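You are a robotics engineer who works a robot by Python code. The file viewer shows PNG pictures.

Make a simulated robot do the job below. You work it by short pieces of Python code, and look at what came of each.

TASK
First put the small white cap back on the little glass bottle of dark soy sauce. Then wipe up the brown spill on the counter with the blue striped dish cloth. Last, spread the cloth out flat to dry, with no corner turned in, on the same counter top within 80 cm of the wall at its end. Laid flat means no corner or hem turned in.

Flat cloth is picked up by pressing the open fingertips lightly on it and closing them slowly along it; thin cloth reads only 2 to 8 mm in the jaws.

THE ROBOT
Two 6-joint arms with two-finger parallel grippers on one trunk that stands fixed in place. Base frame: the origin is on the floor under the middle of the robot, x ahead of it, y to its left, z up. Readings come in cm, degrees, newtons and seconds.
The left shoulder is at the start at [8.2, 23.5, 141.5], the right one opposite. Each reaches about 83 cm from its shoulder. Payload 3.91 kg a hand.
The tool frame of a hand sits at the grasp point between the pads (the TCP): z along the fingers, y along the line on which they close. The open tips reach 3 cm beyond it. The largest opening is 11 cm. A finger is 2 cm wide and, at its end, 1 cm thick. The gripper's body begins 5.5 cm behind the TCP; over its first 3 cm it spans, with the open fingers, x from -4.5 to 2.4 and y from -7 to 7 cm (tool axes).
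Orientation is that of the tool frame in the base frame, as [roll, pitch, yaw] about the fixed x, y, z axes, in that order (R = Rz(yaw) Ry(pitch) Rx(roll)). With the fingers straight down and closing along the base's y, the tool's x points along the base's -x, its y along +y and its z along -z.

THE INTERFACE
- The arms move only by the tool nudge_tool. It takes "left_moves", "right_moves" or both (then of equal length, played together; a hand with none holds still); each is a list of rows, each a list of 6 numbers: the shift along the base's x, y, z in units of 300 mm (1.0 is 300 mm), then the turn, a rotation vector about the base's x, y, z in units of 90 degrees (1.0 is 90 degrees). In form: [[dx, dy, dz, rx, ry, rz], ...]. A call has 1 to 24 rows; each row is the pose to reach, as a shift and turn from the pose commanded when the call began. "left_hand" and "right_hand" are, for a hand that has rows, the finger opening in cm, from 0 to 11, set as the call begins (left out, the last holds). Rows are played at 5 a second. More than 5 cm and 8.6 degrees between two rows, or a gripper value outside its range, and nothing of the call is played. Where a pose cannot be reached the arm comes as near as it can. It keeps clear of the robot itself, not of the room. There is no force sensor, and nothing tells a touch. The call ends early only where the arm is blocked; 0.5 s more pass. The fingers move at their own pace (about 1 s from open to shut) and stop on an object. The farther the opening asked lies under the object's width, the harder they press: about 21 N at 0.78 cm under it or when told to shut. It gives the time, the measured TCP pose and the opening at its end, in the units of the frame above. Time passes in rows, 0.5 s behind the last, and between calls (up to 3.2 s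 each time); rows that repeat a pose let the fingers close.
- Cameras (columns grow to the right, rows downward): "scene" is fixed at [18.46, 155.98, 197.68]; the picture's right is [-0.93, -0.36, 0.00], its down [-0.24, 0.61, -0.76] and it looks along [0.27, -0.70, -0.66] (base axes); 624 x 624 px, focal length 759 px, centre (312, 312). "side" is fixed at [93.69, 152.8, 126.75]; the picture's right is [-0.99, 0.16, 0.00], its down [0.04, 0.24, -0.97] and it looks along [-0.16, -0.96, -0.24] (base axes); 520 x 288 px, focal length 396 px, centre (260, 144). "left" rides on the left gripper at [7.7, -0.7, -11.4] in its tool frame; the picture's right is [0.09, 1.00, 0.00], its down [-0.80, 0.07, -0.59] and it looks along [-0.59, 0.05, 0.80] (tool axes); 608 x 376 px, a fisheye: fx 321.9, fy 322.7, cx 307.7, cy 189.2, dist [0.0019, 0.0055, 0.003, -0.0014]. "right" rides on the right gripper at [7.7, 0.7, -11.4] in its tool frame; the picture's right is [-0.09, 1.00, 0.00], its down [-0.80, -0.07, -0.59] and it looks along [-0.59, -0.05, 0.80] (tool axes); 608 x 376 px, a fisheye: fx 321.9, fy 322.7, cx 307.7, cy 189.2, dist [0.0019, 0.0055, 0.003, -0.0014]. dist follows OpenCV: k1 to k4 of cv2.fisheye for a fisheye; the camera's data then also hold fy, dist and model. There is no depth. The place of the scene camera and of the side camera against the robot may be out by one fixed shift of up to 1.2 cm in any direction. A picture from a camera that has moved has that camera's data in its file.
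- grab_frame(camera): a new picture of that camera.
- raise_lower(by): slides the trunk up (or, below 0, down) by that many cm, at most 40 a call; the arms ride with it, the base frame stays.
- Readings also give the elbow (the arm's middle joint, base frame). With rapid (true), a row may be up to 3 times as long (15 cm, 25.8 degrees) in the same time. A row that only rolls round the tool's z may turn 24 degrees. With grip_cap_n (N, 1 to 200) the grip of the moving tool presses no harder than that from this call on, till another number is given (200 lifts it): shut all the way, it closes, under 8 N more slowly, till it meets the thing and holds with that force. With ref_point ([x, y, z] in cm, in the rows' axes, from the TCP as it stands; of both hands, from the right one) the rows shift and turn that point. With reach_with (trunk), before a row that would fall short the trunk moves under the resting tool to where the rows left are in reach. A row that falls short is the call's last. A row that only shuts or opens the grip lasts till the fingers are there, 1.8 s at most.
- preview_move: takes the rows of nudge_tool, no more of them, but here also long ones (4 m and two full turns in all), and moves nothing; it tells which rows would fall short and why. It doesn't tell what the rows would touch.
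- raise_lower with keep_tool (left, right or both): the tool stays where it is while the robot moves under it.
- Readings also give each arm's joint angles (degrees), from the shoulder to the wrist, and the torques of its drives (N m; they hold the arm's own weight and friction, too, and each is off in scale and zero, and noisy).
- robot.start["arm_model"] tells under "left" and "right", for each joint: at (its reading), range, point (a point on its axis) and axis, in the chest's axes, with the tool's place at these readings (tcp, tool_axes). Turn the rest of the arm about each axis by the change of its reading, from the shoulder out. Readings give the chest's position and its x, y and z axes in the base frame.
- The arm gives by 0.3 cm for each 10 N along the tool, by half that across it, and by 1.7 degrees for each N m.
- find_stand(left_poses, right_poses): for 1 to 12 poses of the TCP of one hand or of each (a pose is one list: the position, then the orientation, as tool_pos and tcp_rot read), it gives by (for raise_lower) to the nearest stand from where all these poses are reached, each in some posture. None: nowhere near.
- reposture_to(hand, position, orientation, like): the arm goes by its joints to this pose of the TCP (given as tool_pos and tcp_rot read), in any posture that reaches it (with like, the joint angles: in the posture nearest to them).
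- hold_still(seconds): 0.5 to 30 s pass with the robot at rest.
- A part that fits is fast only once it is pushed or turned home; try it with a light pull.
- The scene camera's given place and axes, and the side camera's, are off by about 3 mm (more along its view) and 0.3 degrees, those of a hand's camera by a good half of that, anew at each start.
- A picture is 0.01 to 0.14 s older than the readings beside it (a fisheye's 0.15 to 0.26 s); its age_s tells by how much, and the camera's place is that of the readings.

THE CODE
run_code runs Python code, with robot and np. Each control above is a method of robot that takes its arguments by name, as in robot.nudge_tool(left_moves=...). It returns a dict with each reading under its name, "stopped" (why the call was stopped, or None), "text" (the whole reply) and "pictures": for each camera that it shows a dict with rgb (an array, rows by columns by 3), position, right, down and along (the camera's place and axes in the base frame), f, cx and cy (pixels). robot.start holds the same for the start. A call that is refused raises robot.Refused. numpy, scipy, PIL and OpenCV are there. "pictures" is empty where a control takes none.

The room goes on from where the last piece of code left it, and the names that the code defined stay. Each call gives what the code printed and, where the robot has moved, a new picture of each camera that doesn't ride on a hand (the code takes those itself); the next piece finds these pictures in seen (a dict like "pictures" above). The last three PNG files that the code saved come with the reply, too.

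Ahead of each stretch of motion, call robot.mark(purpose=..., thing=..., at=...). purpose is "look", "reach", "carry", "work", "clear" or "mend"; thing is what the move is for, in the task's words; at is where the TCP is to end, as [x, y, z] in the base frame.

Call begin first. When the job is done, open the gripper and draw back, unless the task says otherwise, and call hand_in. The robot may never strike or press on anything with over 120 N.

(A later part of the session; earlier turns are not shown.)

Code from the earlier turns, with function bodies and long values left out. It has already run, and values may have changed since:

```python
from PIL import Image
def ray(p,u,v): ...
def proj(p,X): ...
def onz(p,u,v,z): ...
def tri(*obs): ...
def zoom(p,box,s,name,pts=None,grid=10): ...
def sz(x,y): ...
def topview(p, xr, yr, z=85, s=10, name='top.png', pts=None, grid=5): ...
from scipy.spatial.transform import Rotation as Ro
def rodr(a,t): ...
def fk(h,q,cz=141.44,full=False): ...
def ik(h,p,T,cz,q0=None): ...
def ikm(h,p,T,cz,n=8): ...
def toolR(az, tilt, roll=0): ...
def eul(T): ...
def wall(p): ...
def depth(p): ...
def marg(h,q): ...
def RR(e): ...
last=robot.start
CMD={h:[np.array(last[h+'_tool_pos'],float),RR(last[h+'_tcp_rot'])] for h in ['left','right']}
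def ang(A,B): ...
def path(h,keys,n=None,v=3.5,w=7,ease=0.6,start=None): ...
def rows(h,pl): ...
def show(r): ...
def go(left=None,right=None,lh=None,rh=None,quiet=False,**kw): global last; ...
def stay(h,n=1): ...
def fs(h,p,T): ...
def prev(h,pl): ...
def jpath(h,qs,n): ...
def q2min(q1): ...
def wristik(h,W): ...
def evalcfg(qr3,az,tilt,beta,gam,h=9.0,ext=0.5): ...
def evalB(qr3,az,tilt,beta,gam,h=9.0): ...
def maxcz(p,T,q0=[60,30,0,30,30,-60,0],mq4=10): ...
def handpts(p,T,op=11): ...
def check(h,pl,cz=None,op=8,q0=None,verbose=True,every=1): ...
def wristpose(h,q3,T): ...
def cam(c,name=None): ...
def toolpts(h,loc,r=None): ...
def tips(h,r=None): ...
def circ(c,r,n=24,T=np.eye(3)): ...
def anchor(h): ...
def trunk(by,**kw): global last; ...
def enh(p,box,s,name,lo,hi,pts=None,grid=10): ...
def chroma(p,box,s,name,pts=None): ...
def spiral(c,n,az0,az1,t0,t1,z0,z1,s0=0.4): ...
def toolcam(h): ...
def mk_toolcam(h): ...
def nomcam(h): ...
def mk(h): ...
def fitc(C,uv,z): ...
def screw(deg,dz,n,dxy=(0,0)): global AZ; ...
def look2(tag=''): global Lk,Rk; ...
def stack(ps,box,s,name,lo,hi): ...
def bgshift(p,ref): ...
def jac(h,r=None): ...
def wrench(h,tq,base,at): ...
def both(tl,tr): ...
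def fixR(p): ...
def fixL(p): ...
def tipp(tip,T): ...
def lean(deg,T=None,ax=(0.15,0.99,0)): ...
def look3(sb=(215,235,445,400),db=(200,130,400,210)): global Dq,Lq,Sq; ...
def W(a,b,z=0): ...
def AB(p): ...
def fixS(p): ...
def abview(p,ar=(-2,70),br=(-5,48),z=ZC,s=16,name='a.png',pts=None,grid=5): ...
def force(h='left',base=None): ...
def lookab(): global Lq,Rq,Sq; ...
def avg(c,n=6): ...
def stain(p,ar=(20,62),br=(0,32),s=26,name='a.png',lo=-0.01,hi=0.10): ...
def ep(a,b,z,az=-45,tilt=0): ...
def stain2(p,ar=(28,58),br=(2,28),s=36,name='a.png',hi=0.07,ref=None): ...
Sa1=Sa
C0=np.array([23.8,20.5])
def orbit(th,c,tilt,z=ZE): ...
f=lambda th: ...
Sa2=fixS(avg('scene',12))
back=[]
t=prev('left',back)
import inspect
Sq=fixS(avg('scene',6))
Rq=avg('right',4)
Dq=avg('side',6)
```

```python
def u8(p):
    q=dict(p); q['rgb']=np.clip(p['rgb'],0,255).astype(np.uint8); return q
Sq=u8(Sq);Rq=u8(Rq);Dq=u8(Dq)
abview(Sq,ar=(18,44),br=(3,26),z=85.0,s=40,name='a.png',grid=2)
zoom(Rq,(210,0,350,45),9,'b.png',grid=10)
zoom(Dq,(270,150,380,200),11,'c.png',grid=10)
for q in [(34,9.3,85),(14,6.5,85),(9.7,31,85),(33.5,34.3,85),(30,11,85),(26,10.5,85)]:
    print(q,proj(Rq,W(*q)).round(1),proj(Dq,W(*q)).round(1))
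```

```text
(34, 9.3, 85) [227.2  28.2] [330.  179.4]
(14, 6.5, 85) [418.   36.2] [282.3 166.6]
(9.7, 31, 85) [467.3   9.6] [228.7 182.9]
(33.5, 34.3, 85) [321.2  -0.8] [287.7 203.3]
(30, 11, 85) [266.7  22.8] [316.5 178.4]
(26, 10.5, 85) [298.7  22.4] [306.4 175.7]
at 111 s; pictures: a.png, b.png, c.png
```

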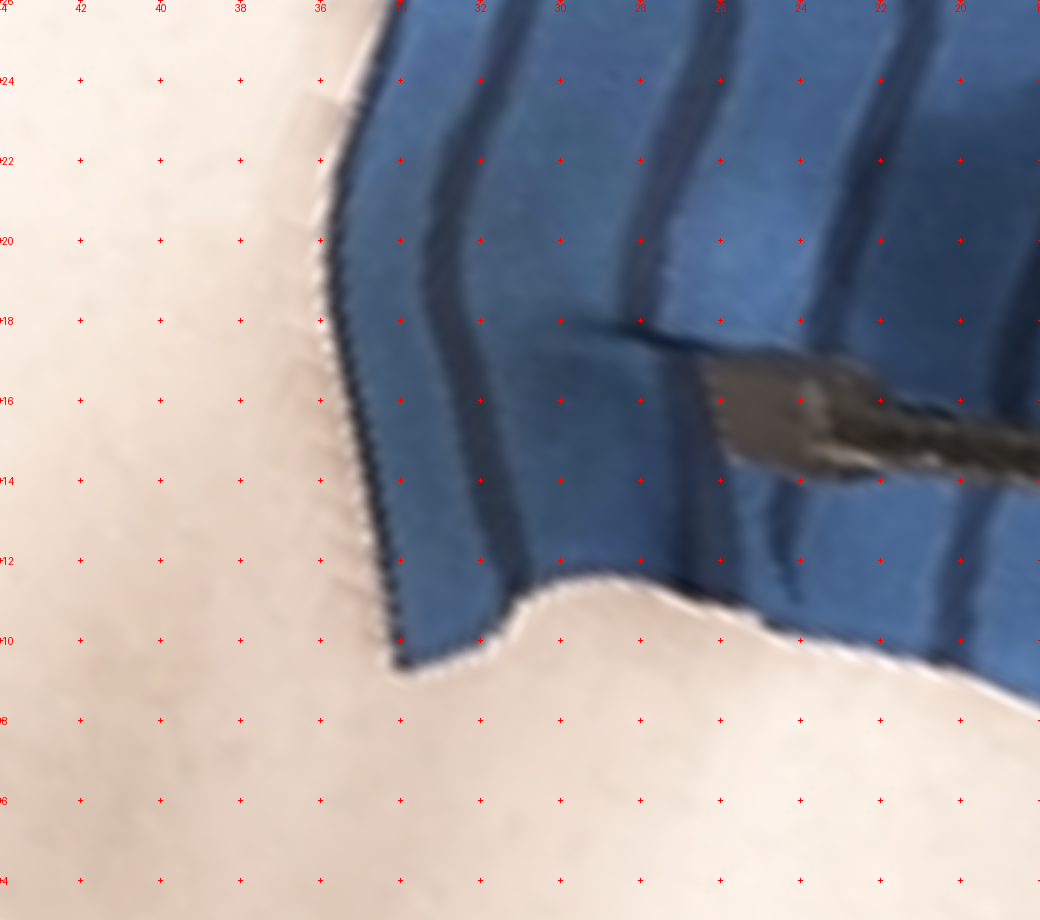

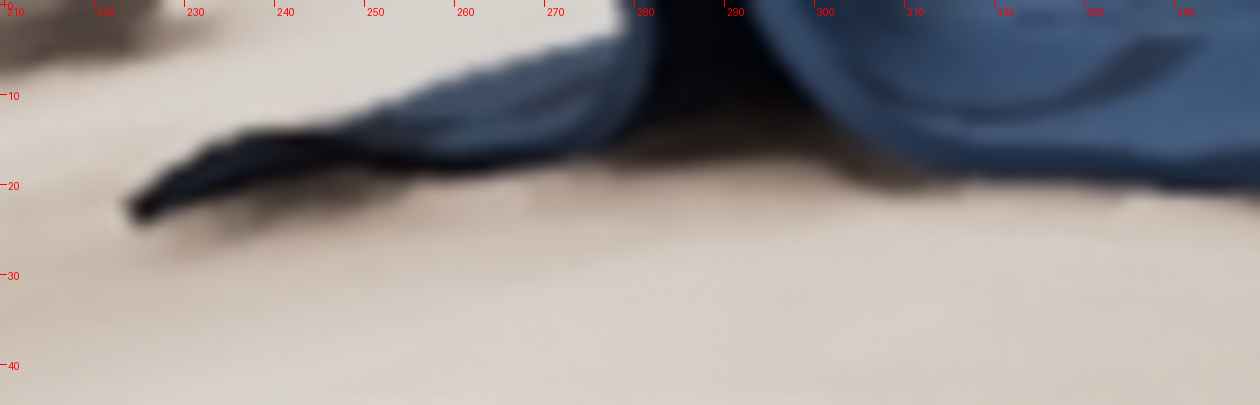

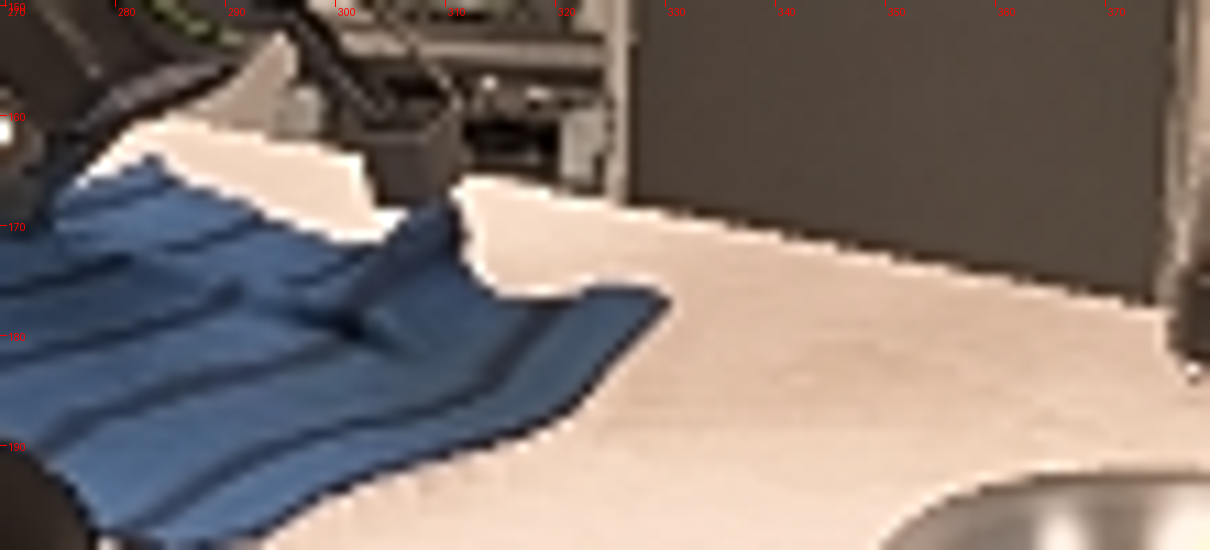

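```python
p1=path('left',[ep(14.7,19,87.0,-45,42),ep(17.5,18.2,89.8,-45,36)],n=4)
q=check('left',p1,op=9)
print(prev('left',p1))
p2=path('left',[ep(25,15.5,90.5,-45,16),ep(31.8,13.4,89.6,-45,2),ep(32.3,13.2,87.2,-45,0)],start=p1[-1],v=3.2,w=6)
sv=CMD['left']; CMD['left']=list(p1[-1]); q=check('left',p2,op=3,q0=q); CMD['left']=sv
p3=path('left',[ep(32.3,13.2,85.1),ep(36.8,13.0,85.1)],start=p2[-1],v=1.0)
sv=CMD['left']; CMD['left']=list(p2[-1]); q=check('left',p3,op=3,q0=q); CMD['left']=sv
print(prev('left',p1+p2+p3[::2]))
```

```text
0 [71.5 31.  89. ] [ 45.  22.   0.  29.  62. -57. -73.] e0.00 m27 q2m 40.1 wall hand 13.1 wrist 28.5 depth 26.0 zmin 86.1 elb [ 35.  34. 112.] step 1.0 0.0
1 [71.2 31.3 90.7] [ 42.  23.   0.  37.  58. -61. -66.] e0.00 m35 q2m 40.4 wall hand 13.6 wrist 28.6 depth 25.9 zmin 87.8 elb [ 34.  35. 111.] step 1.8 1.5
2 [69.9 31.9 92.2] [ 40.  24.   0.  46.  53. -67. -59.] e0.00 m44 q2m 40.9 wall hand 15.0 wrist 29.1 depth 25.5 zmin 89.2 elb [ 33.  36. 110.] step 2.0 3.0
3 [69.1 32.3 92.8] [ 38.  25.   0.  50.  52. -69. -57.] e0.00 m46 q2m 41.1 wall hand 15.9 wrist 29.6 depth 25.2 zmin 89.8 elb [ 32.  36. 110.] step 1.1 1.4
every row is in reach
0 [68.7 32.4 93. ] [ 38.  25.   0.  52.  50. -71. -55.] e0.00 m44 q2m 41.0 wall hand 16.3 wrist 29.6 depth 25.0 zmin 90.0 elb [ 32.  36. 110.] step 0.5 1.7
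1 [67.4 32.9 93.3] [ 37.  25.   0.  56.  46. -76. -52.] e0.00 m39 q2m 40.9 wall hand 17.7 wrist 29.5 depth 24.4 zmin 90.2 elb [ 32.  36. 109.] step 1.4 4.5
2 [65.3 33.8 93.6] [ 36.  25.   0.  61.  40. -83. -48.] e0.00 m32 q2m 40.7 wall hand 20.1 wrist 29.7 depth 23.5 zmin 90.4 elb [ 31.  37. 109.] step 2.3 6.5
3 [62.9 34.8 93.7] [ 34.  25.   0.  66.  36. -90. -46.] e0.00 m25 q2m 40.4 wall hand 21.9 wrist 30.1 depth 22.6 zmin 90.5 elb [ 30.  37. 108.] step 2.6 6.6
4 [59.7 36.4 93.5] [ 31.  26.   0.  71.  32. -96. -44.] e0.00 m19 q2m 40.4 wall hand 24.5 wrist 31.3 depth 21.5 zmin 90.3 elb [ 29.  38. 107.] step 3.6 6.6
5 [56.8 38.1 92.8] [  28.   26.    0.   75.   28. -102.  -44.] e0.00 m13 q2m 40.0 wall hand 27.1 wrist 32.4 depth 20.5 zmin 89.8 elb [ 27.  38. 107.] step 3.5 6.5
6 [55.9 38.5 91.3] [  28.   26.    0.   74.   25. -101.  -45.] e0.00 m14 q2m 38.9 wall hand 27.7 wrist 32.4 depth 20.2 zmin 88.3 elb [ 27.  38. 106.] step 1.8 2.8
7 [55.8 38.6 90.2] [  28.   25.    0.   72.   24. -100.  -46.] e0.00 m15 q2m 38.2 wall hand 27.8 wrist 32.3 depth 20.2 zmin 87.2 elb [ 27.  37. 106.] step 1.1 0.7
0 [55.8 38.6 89.8] [  27.   25.    0.   71.   24. -100.  -46.] e0.00 m15 q2m 38.0 wall hand 27.8 wrist 32.3 depth 20.2 zmin 86.8 elb [ 27.  37. 106.] step 0.4 0.0
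1 [55.8 38.6 88.8] [ 27.  24.   0.  70.  23. -98. -47.] e0.00 m17 q2m 37.5 wall hand 27.8 wrist 32.3 depth 20.2 zmin 85.8 elb [ 27.  37. 106.] step 1.0 0.0
2 [55.8 38.6 88.1] [ 27.  24.   0.  69.  23. -97. -47.] e0.00 m18 q2m 37.1 wall hand 27.8 wrist 32.3 depth 20.2 zmin 85.1 elb [ 27.  37. 105.] step 0.7 0.0
3 [55.5 38.8 88.1] [ 27.  24.   0.  69.  23. -97. -47.] e0.00 m18 q2m 37.3 wall hand 28.2 wrist 32.7 depth 20.2 zmin 85.1 elb [ 27.  37. 105.] step 0.4 0.0
4 [54.8 39.5 88.1] [ 26.  25.   0.  71.  24. -97. -47.] e0.00 m18 q2m 37.9 wall hand 29.2 wrist 33.7 depth 20.1 zmin 85.1 elb [ 26.  38. 105.] step 1.0 0.0
5 [53.7 40.5 88.1] [ 24.  27.   0.  73.  26. -97. -47.] e0.00 m18 q2m 38.8 wall hand 30.6 wrist 35.1 depth 20.1 zmin 85.1 elb [ 25.  39. 105.] step 1.4 0.0
6 [52.8 41.3 88.1] [ 22.  28.   0.  74.  27. -97. -47.] e0.00 m18 q2m 39.6 wall hand 31.8 wrist 36.3 depth 20.0 zmin 85.1 elb [ 24.  39. 105.] step 1.2 0.0
7 [52.5 41.6 88.1] [ 22.  28.   0.  75.  28. -97. -47.] e0.00 m18 q2m 39.9 wall hand 32.3 wrist 36.8 depth 20.0 zmin 85.1 elb [ 24.  40. 105.] step 0.5 0.0
every row is in reach
at 111 s; pictures: scene, side
```

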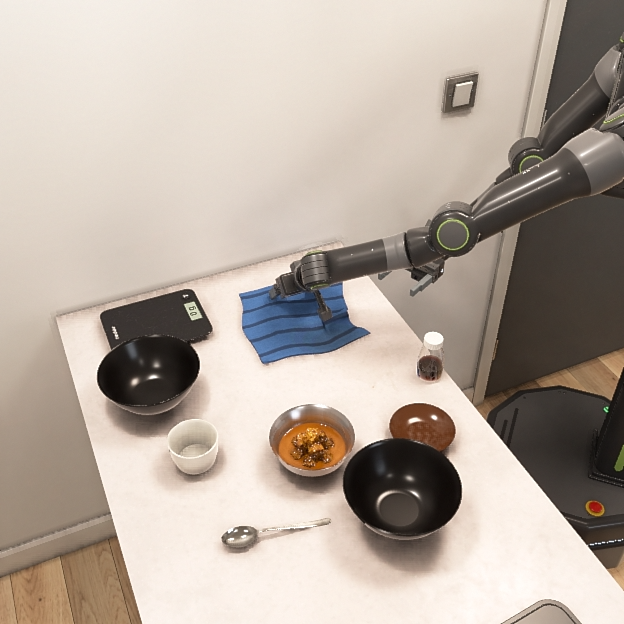

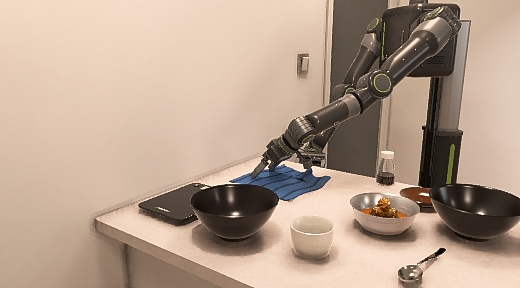

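```python
robot.mark(purpose='reach',thing='blue striped dish cloth',at=[float(x) for x in ep(32.3,13.2,85.1)[0].round(1)])
go(left=p1)
go(left=p2,lh=1.8)
lookab()
```

```text
t 112.6 stopped: None
left [69.13, 32.32, 92.84] [-179.8, 36.1, 135.3] op 9.0 err [0.01 0.   0.03] 0.3 q [38.2, 24.8, 0.0, 50.4, 52.2, -69.0, -57.0] tq [13.69, 5.6, 1.43, 6.26, 0.74, 0.37, 0.19]
right [51.53, 11.68, 82.05] [173.6, -87.8, 76.5] op 8.55 err [-0.04  0.04  0.14] 0.3 q [35.0, -12.7, 0.0, 7.2, 112.7, -60.4, 32.8] tq [13.24, -4.36, 0.17, 3.52, 0.57, -0.7, -0.02]
chest [0.61, 0.16, 133.14]
t 114.6 stopped: None
left [55.68, 38.38, 90.18] [-179.8, 0.1, 135.1] op 1.84 err [-0.11 -0.19 -0.02] 0.2 q [27.5, 25.1, 0.0, 71.7, 24.4, -100.0, -45.7] tq [10.51, 6.24, 1.4, 5.7, 0.28, 0.06, 0.15]
right [51.55, 11.65, 82.06] [174.0, -87.7, 76.1] op 8.55 err [-0.02  0.01  0.15] 0.4 q [35.0, -12.7, 0.0, 7.1, 112.7, -60.4, 32.9] tq [13.22, -3.85, 0.08, 3.53, 0.61, -0.75, -0.09]
chest [0.6, 0.14, 133.14]
at 115 s; pictures: scene, side, a.png, b.png, c.png
```

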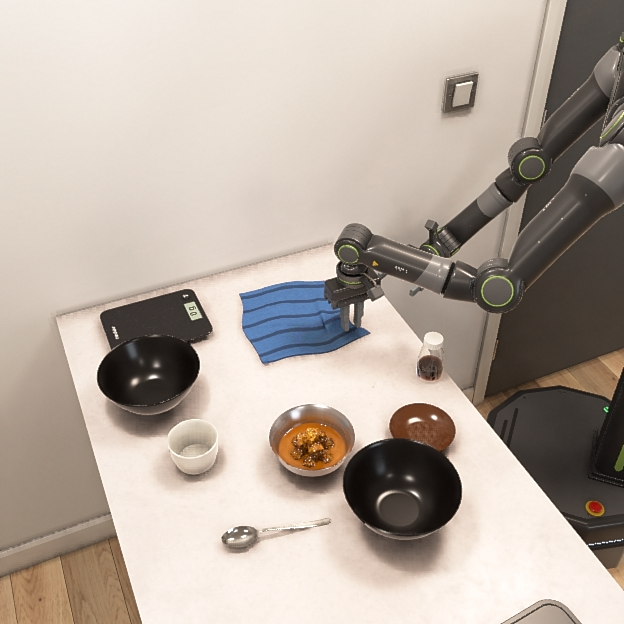

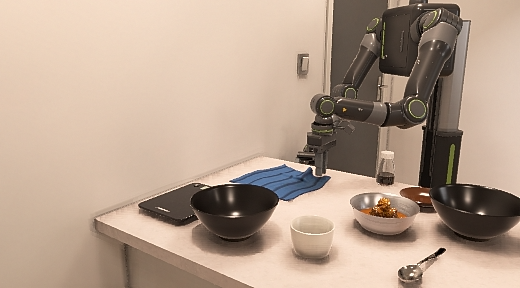

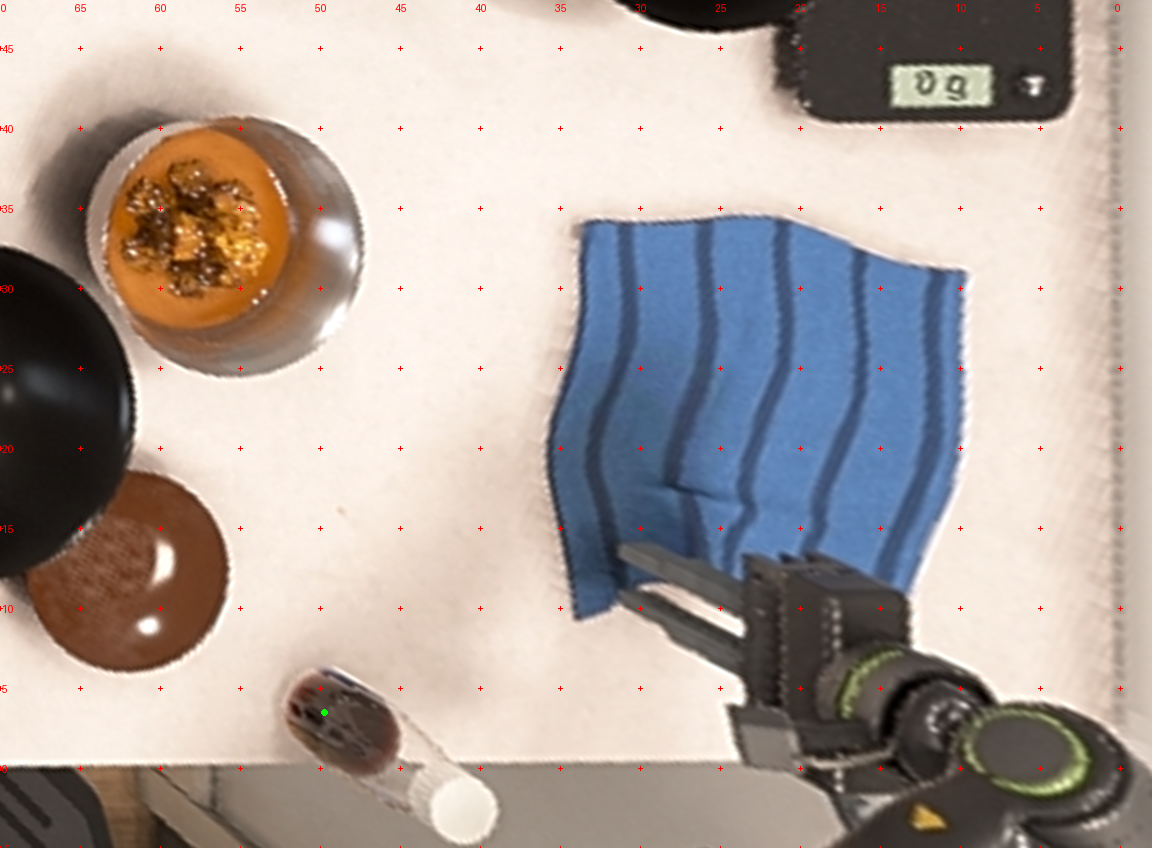

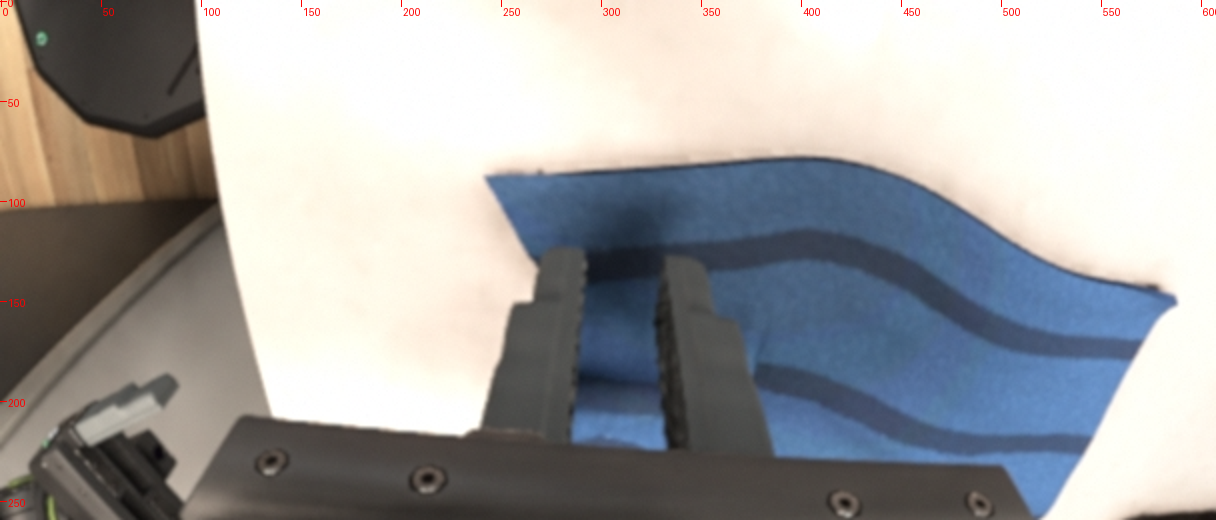

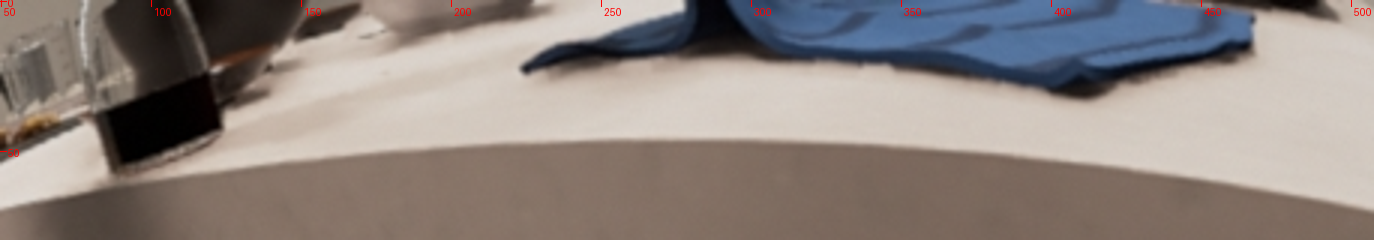

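```python
robot.mark(purpose='work',thing='blue striped dish cloth',at=[float(x) for x in ep(36.9,13.0,85.1)[0].round(1)])
pa=path('left',[ep(32.4,13.3,85.1)],n=3)
pb=path('left',[ep(36.9,13.0,85.1)],start=pa[-1],n=7)
go(left=pa+pb)
lookab()
```

```text
t 117.0 stopped: None
left [52.54, 41.59, 88.32] [-179.9, 0.5, 134.9] op 1.84 err [ 0.14 -0.09  0.22] 0.5 q [21.9, 28.8, 0.0, 74.4, 28.2, -97.0, -47.1] tq [5.91, 5.98, 1.75, 3.28, -0.1, -0.77, 0.19]
right [51.48, 11.66, 82.11] [173.6, -87.8, 76.4] op 8.55 err [-0.09  0.02  0.2 ] 0.3 q [35.0, -12.7, 0.0, 7.1, 112.7, -60.4, 32.9] tq [13.2, -3.86, -0.23, 3.61, 0.54, -0.77, -0.03]
chest [0.48, 0.1, 133.04]
at 117 s; pictures: scene, side, a.png, b.png, c.png
```

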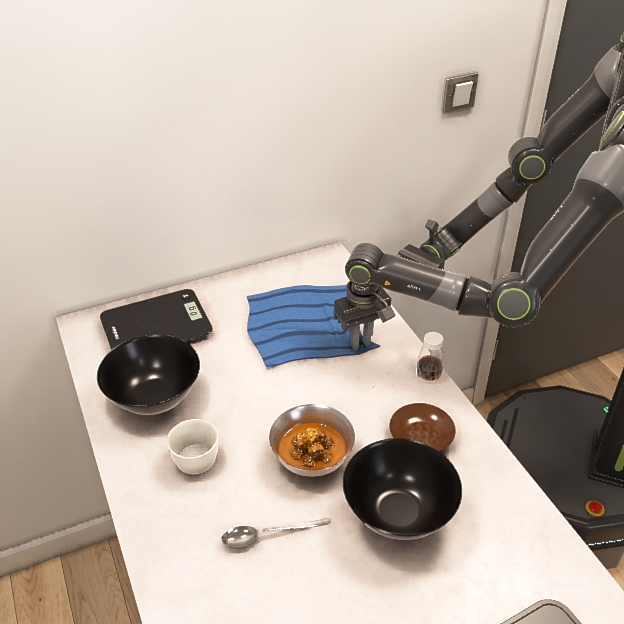

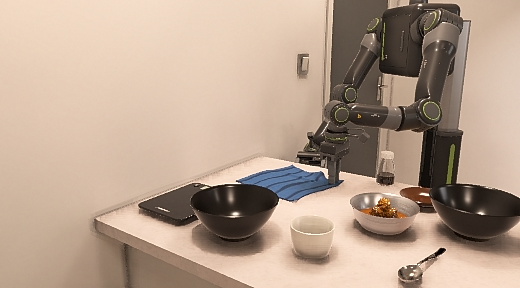

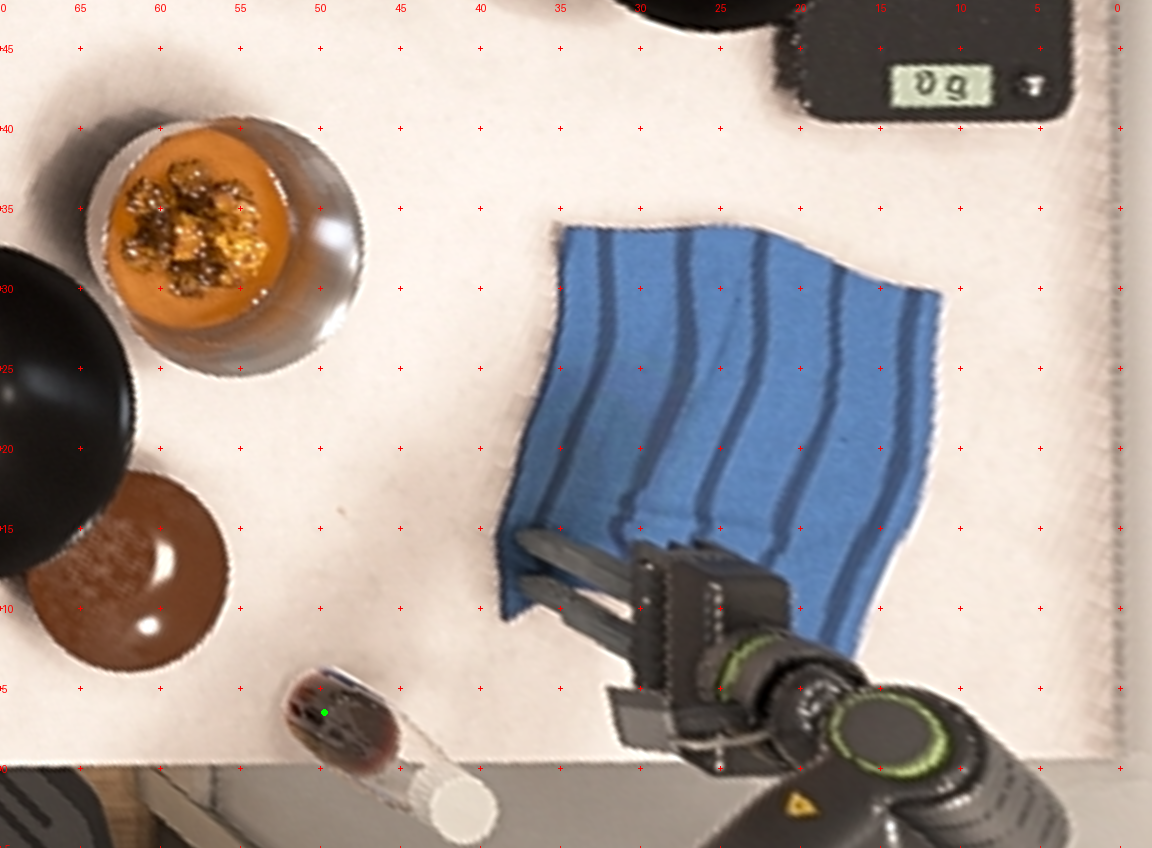

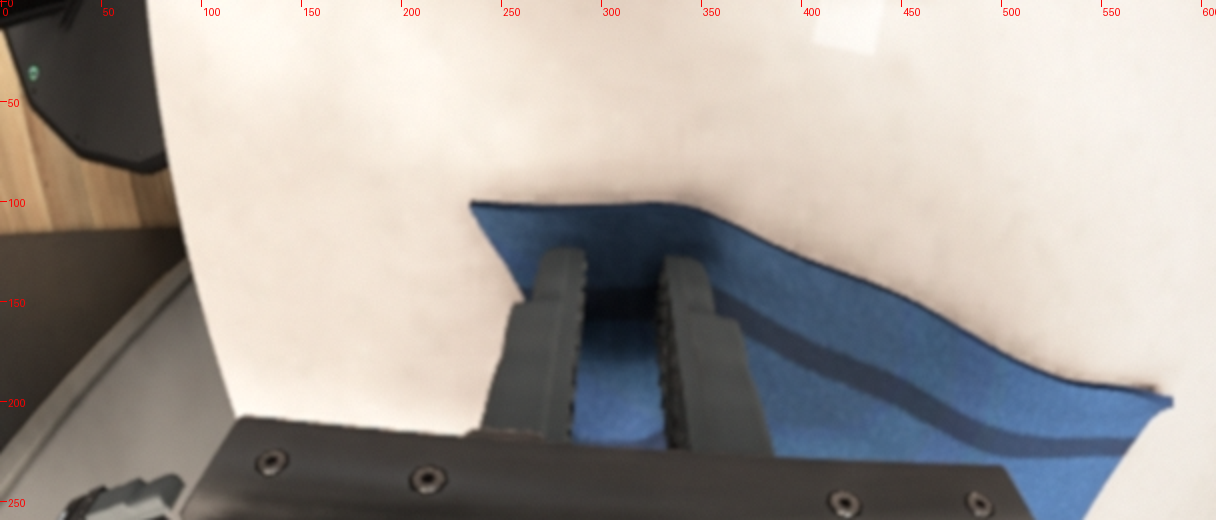

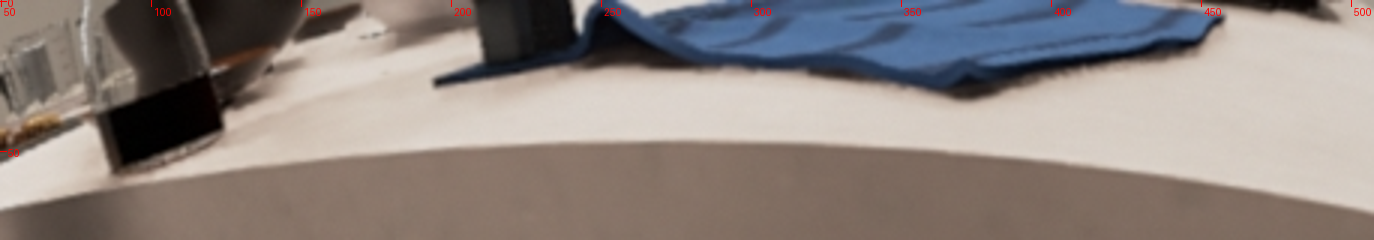

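```python
p0,T0=CMD['left']
piv=W(36.9,14.4,p0[2])
pl=[]
for s in [0.06,0.22,0.42,0.62,0.8,0.94,1.0]:
    Rz=Ro.from_euler('z',-25*s,degrees=True).as_matrix()
    pl.append((piv+Rz@(p0-piv)+s*(W(0.3,-0.3,0)-W(0,0,0)),Rz@T0))
check('left',pl,op=2,every=3); print(prev('left',pl))
robot.mark(purpose='work',thing='blue striped dish cloth',at=[float(x) for x in pl[-1][0].round(1)])
go(left=pl)
lookab()
```

```text
0 [52.3 41.7 88.1] [ 22.  29.   0.  75.  28. -97. -48.] e0.00 m18 q2m 40.0 wall hand 32.4 wrist 37.0 depth 20.0 zmin 85.1 elb [ 23.  40. 105.] step 0.1 1.5
3 [51.9 42.  88.1] [ 21.  29.   0.  76.  28. -98. -62.] e0.00 m17 q2m 40.3 wall hand 32.3 wrist 37.5 depth 20.3 zmin 85.1 elb [ 23.  40. 105.] step 0.2 5.0
6 [51.7 42.2 88.1] [ 20.  29.   0.  76.  29. -98. -72.] e0.00 m17 q2m 40.5 wall hand 32.4 wrist 37.8 depth 20.2 zmin 85.1 elb [ 23.  40. 105.] step 0.1 1.5
every row is in reach
t 118.7 stopped: None
left [51.79, 42.11, 88.34] [-179.8, 0.2, 110.0] op 1.84 err [ 0.14 -0.09  0.24] 0.3 q [20.7, 29.6, 0.0, 75.5, 28.9, -97.3, -72.0] tq [6.53, 6.14, 1.32, 2.87, 0.01, 0.02, 0.14]
right [51.47, 11.64, 82.13] [173.4, -87.8, 76.6] op 8.55 err [-0.1   0.    0.22] 0.3 q [35.0, -12.7, 0.0, 7.1, 112.7, -60.4, 32.9] tq [13.38, -3.25, -0.15, 3.13, 0.65, -0.75, 0.02]
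chest [0.45, 0.11, 133.05]
at 119 s; pictures: scene, side, a.png, b.png, c.png
```

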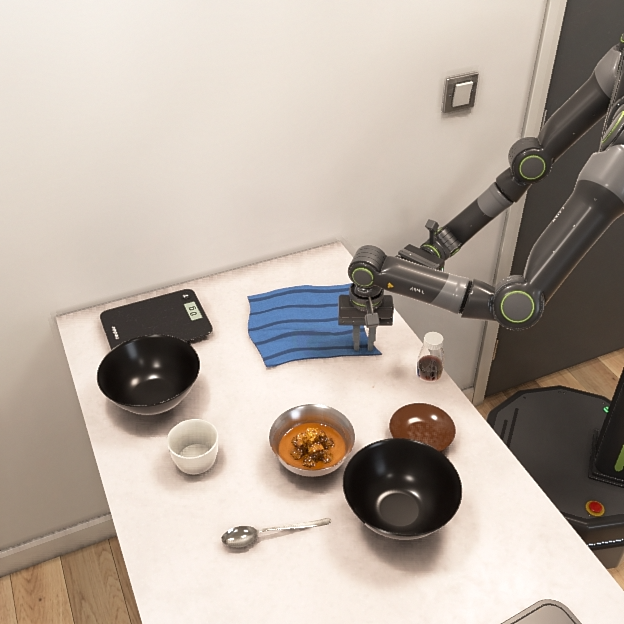

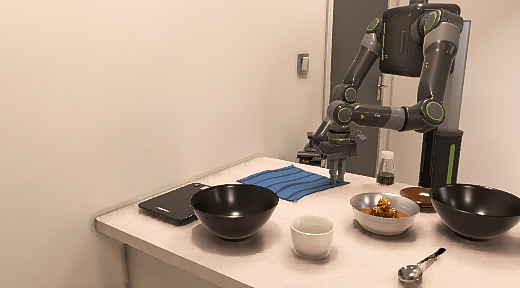

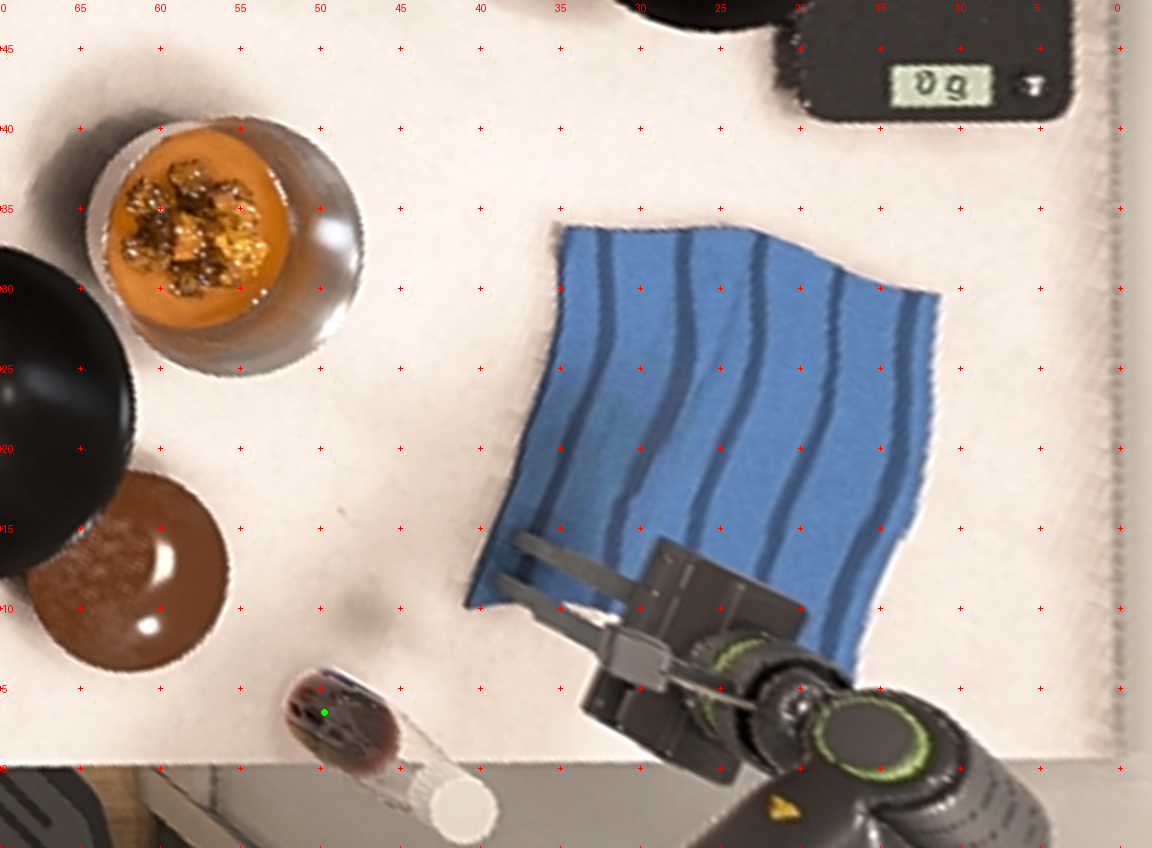

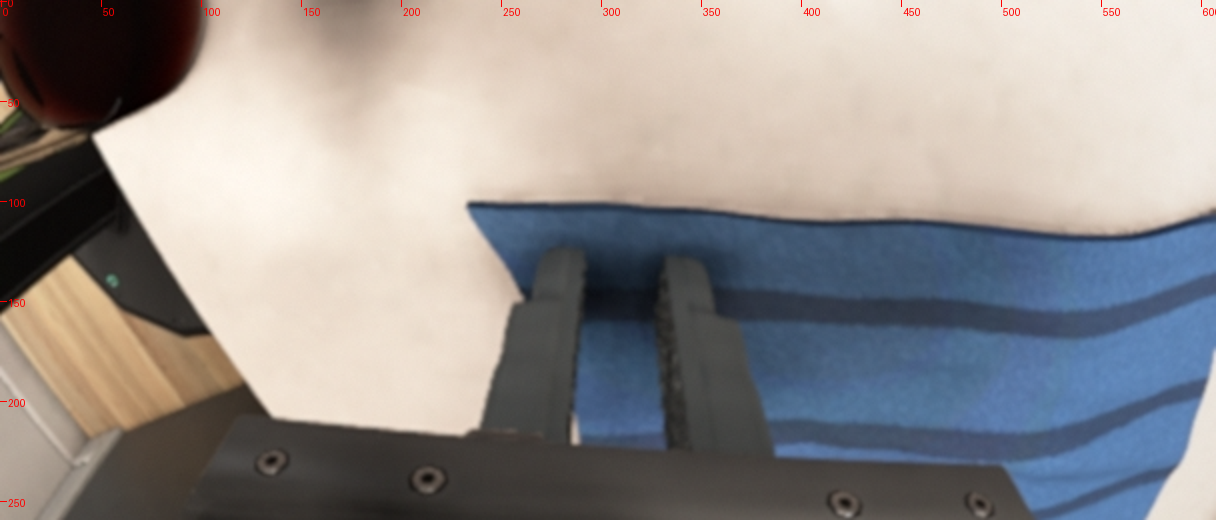

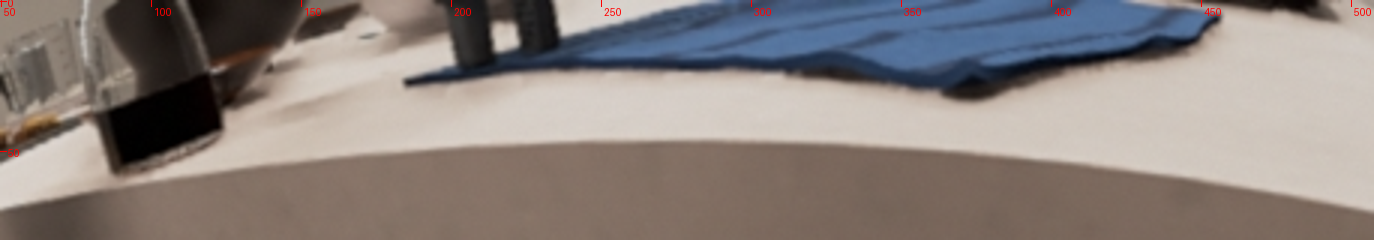

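```python
p0,T0=CMD['left']
pl=path('left',[(p0+[0,0,5.5],T0)],n=4)
check('left',pl,op=2,every=3)
robot.mark(purpose='clear',thing='blue striped dish cloth',at=[float(x) for x in pl[-1][0].round(1)])
go(left=pl)
lookab()
```

```text
0 [51.7 42.2 89. ] [ 21.  30.   0.  77.  29. -99. -71.] e0.00 m16 q2m 41.1 wall hand 32.4 wrist 37.8 depth 20.2 zmin 86.0 elb [ 23.  41. 105.] step 0.9 0.0
3 [51.7 42.2 93.6] [  22.   33.    0.   84.   33. -106.  -68.] e0.00 m9 q2m 44.4 wall hand 32.4 wrist 37.8 depth 20.2 zmin 90.6 elb [ 23.  42. 106.] step 0.9 0.0
t 120.0 stopped: None
left [51.53, 42.26, 93.59] [-179.7, 0.2, 110.0] op 1.84 err [-0.12  0.06 -0.01] 0.4 q [21.7, 33.0, 0.0, 83.2, 33.0, -105.4, -68.3] tq [10.03, 6.88, 1.5, 5.17, 0.23, -0.06, 0.12]
right [51.52, 11.67, 82.08] [173.6, -87.8, 76.4] op 8.55 err [-0.05  0.03  0.17] 0.3 q [35.0, -12.7, 0.0, 7.2, 112.7, -60.5, 32.9] tq [13.29, -3.46, -0.14, 3.36, 0.58, -0.71, -0.04]
chest [0.56, 0.18, 133.03]
at 120 s; pictures: scene, side, a.png, b.png, c.png
```

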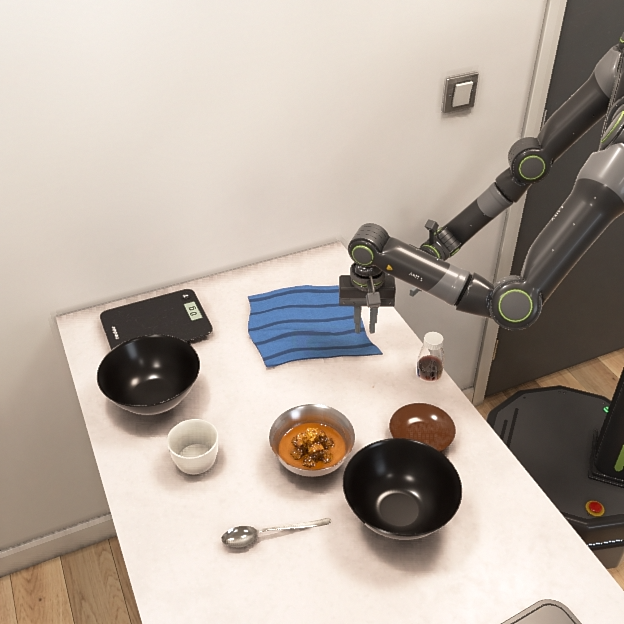

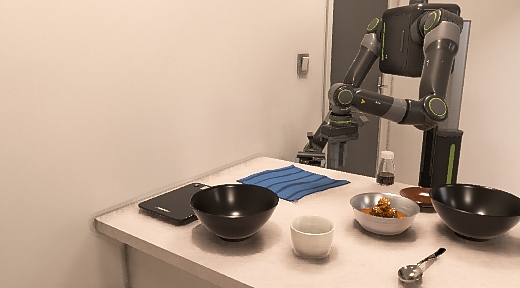

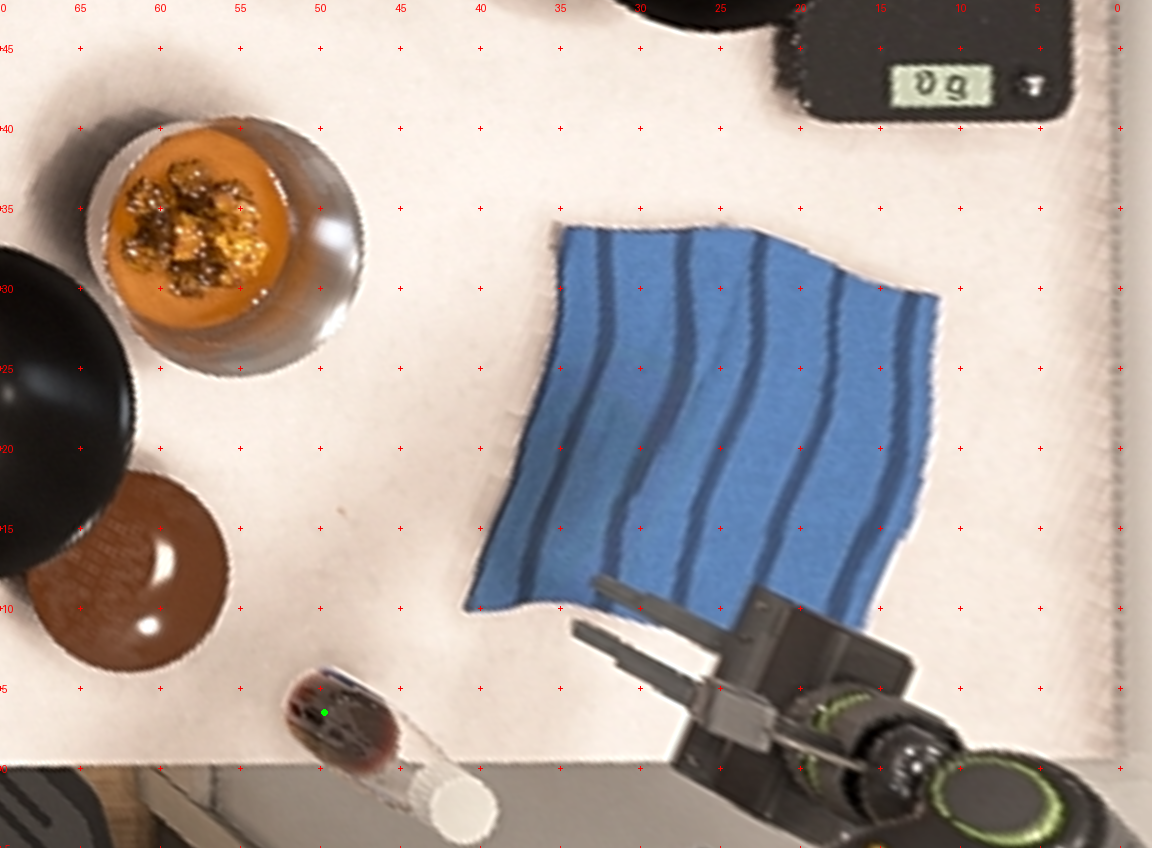

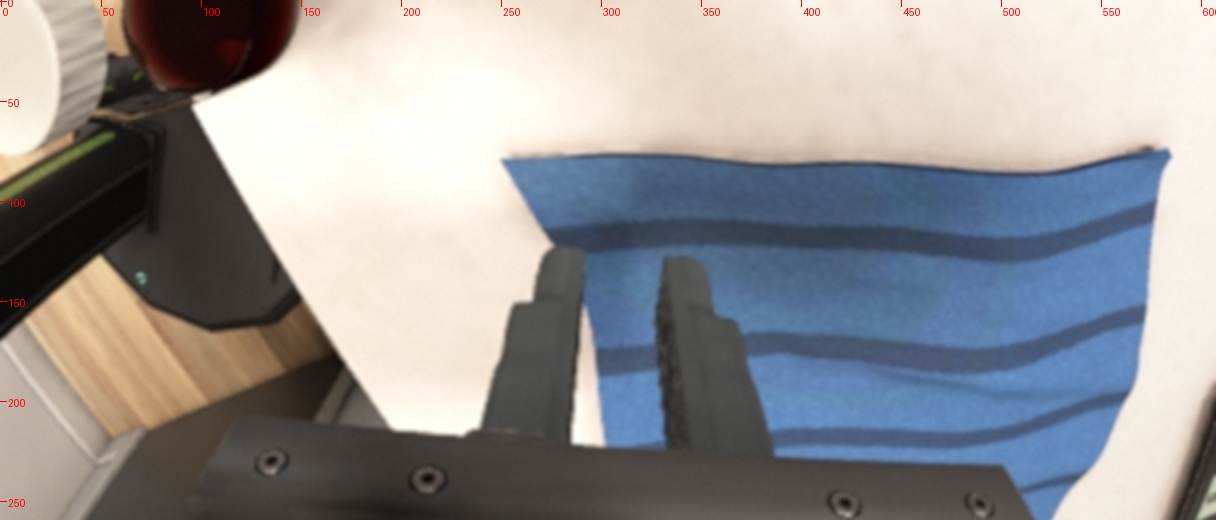

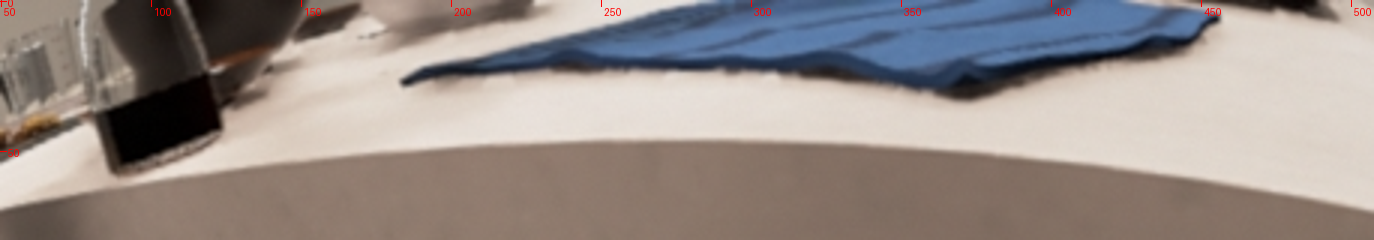

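```python
Sq=u8(fixS(avg('scene',8))); Rq=u8(avg('right',5)); Dq=u8(avg('side',8))
zoom(Rq,(300,0,470,50),8,'a.png',grid=10)
zoom(Dq,(225,140,410,210),7,'b.png',grid=10)
zoom(Sq,(235,270,460,420),6,'c.png',grid=20)
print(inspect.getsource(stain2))
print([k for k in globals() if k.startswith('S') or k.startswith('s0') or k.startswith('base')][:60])
```

```text
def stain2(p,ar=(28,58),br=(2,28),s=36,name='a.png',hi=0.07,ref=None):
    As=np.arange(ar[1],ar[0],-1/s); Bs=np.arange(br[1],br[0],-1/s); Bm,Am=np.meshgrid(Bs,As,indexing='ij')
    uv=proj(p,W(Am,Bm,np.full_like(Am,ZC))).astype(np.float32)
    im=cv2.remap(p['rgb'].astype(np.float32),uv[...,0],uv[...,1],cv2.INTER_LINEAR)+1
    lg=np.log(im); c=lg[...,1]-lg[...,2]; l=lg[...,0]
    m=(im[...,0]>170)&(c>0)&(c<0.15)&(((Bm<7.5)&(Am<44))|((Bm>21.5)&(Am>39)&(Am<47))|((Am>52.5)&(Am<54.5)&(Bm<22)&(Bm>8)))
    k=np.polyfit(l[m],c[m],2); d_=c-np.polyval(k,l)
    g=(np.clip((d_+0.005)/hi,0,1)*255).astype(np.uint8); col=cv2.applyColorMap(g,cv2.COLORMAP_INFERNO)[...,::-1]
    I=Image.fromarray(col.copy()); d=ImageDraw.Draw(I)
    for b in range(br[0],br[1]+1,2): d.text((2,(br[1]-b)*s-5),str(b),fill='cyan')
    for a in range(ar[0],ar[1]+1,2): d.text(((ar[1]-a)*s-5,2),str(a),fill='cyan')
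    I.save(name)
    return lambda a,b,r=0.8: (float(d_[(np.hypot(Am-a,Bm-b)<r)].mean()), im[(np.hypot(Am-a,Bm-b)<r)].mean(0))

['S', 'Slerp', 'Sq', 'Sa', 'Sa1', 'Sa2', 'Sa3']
at 120 s; pictures: a.png, b.png, c.png
```

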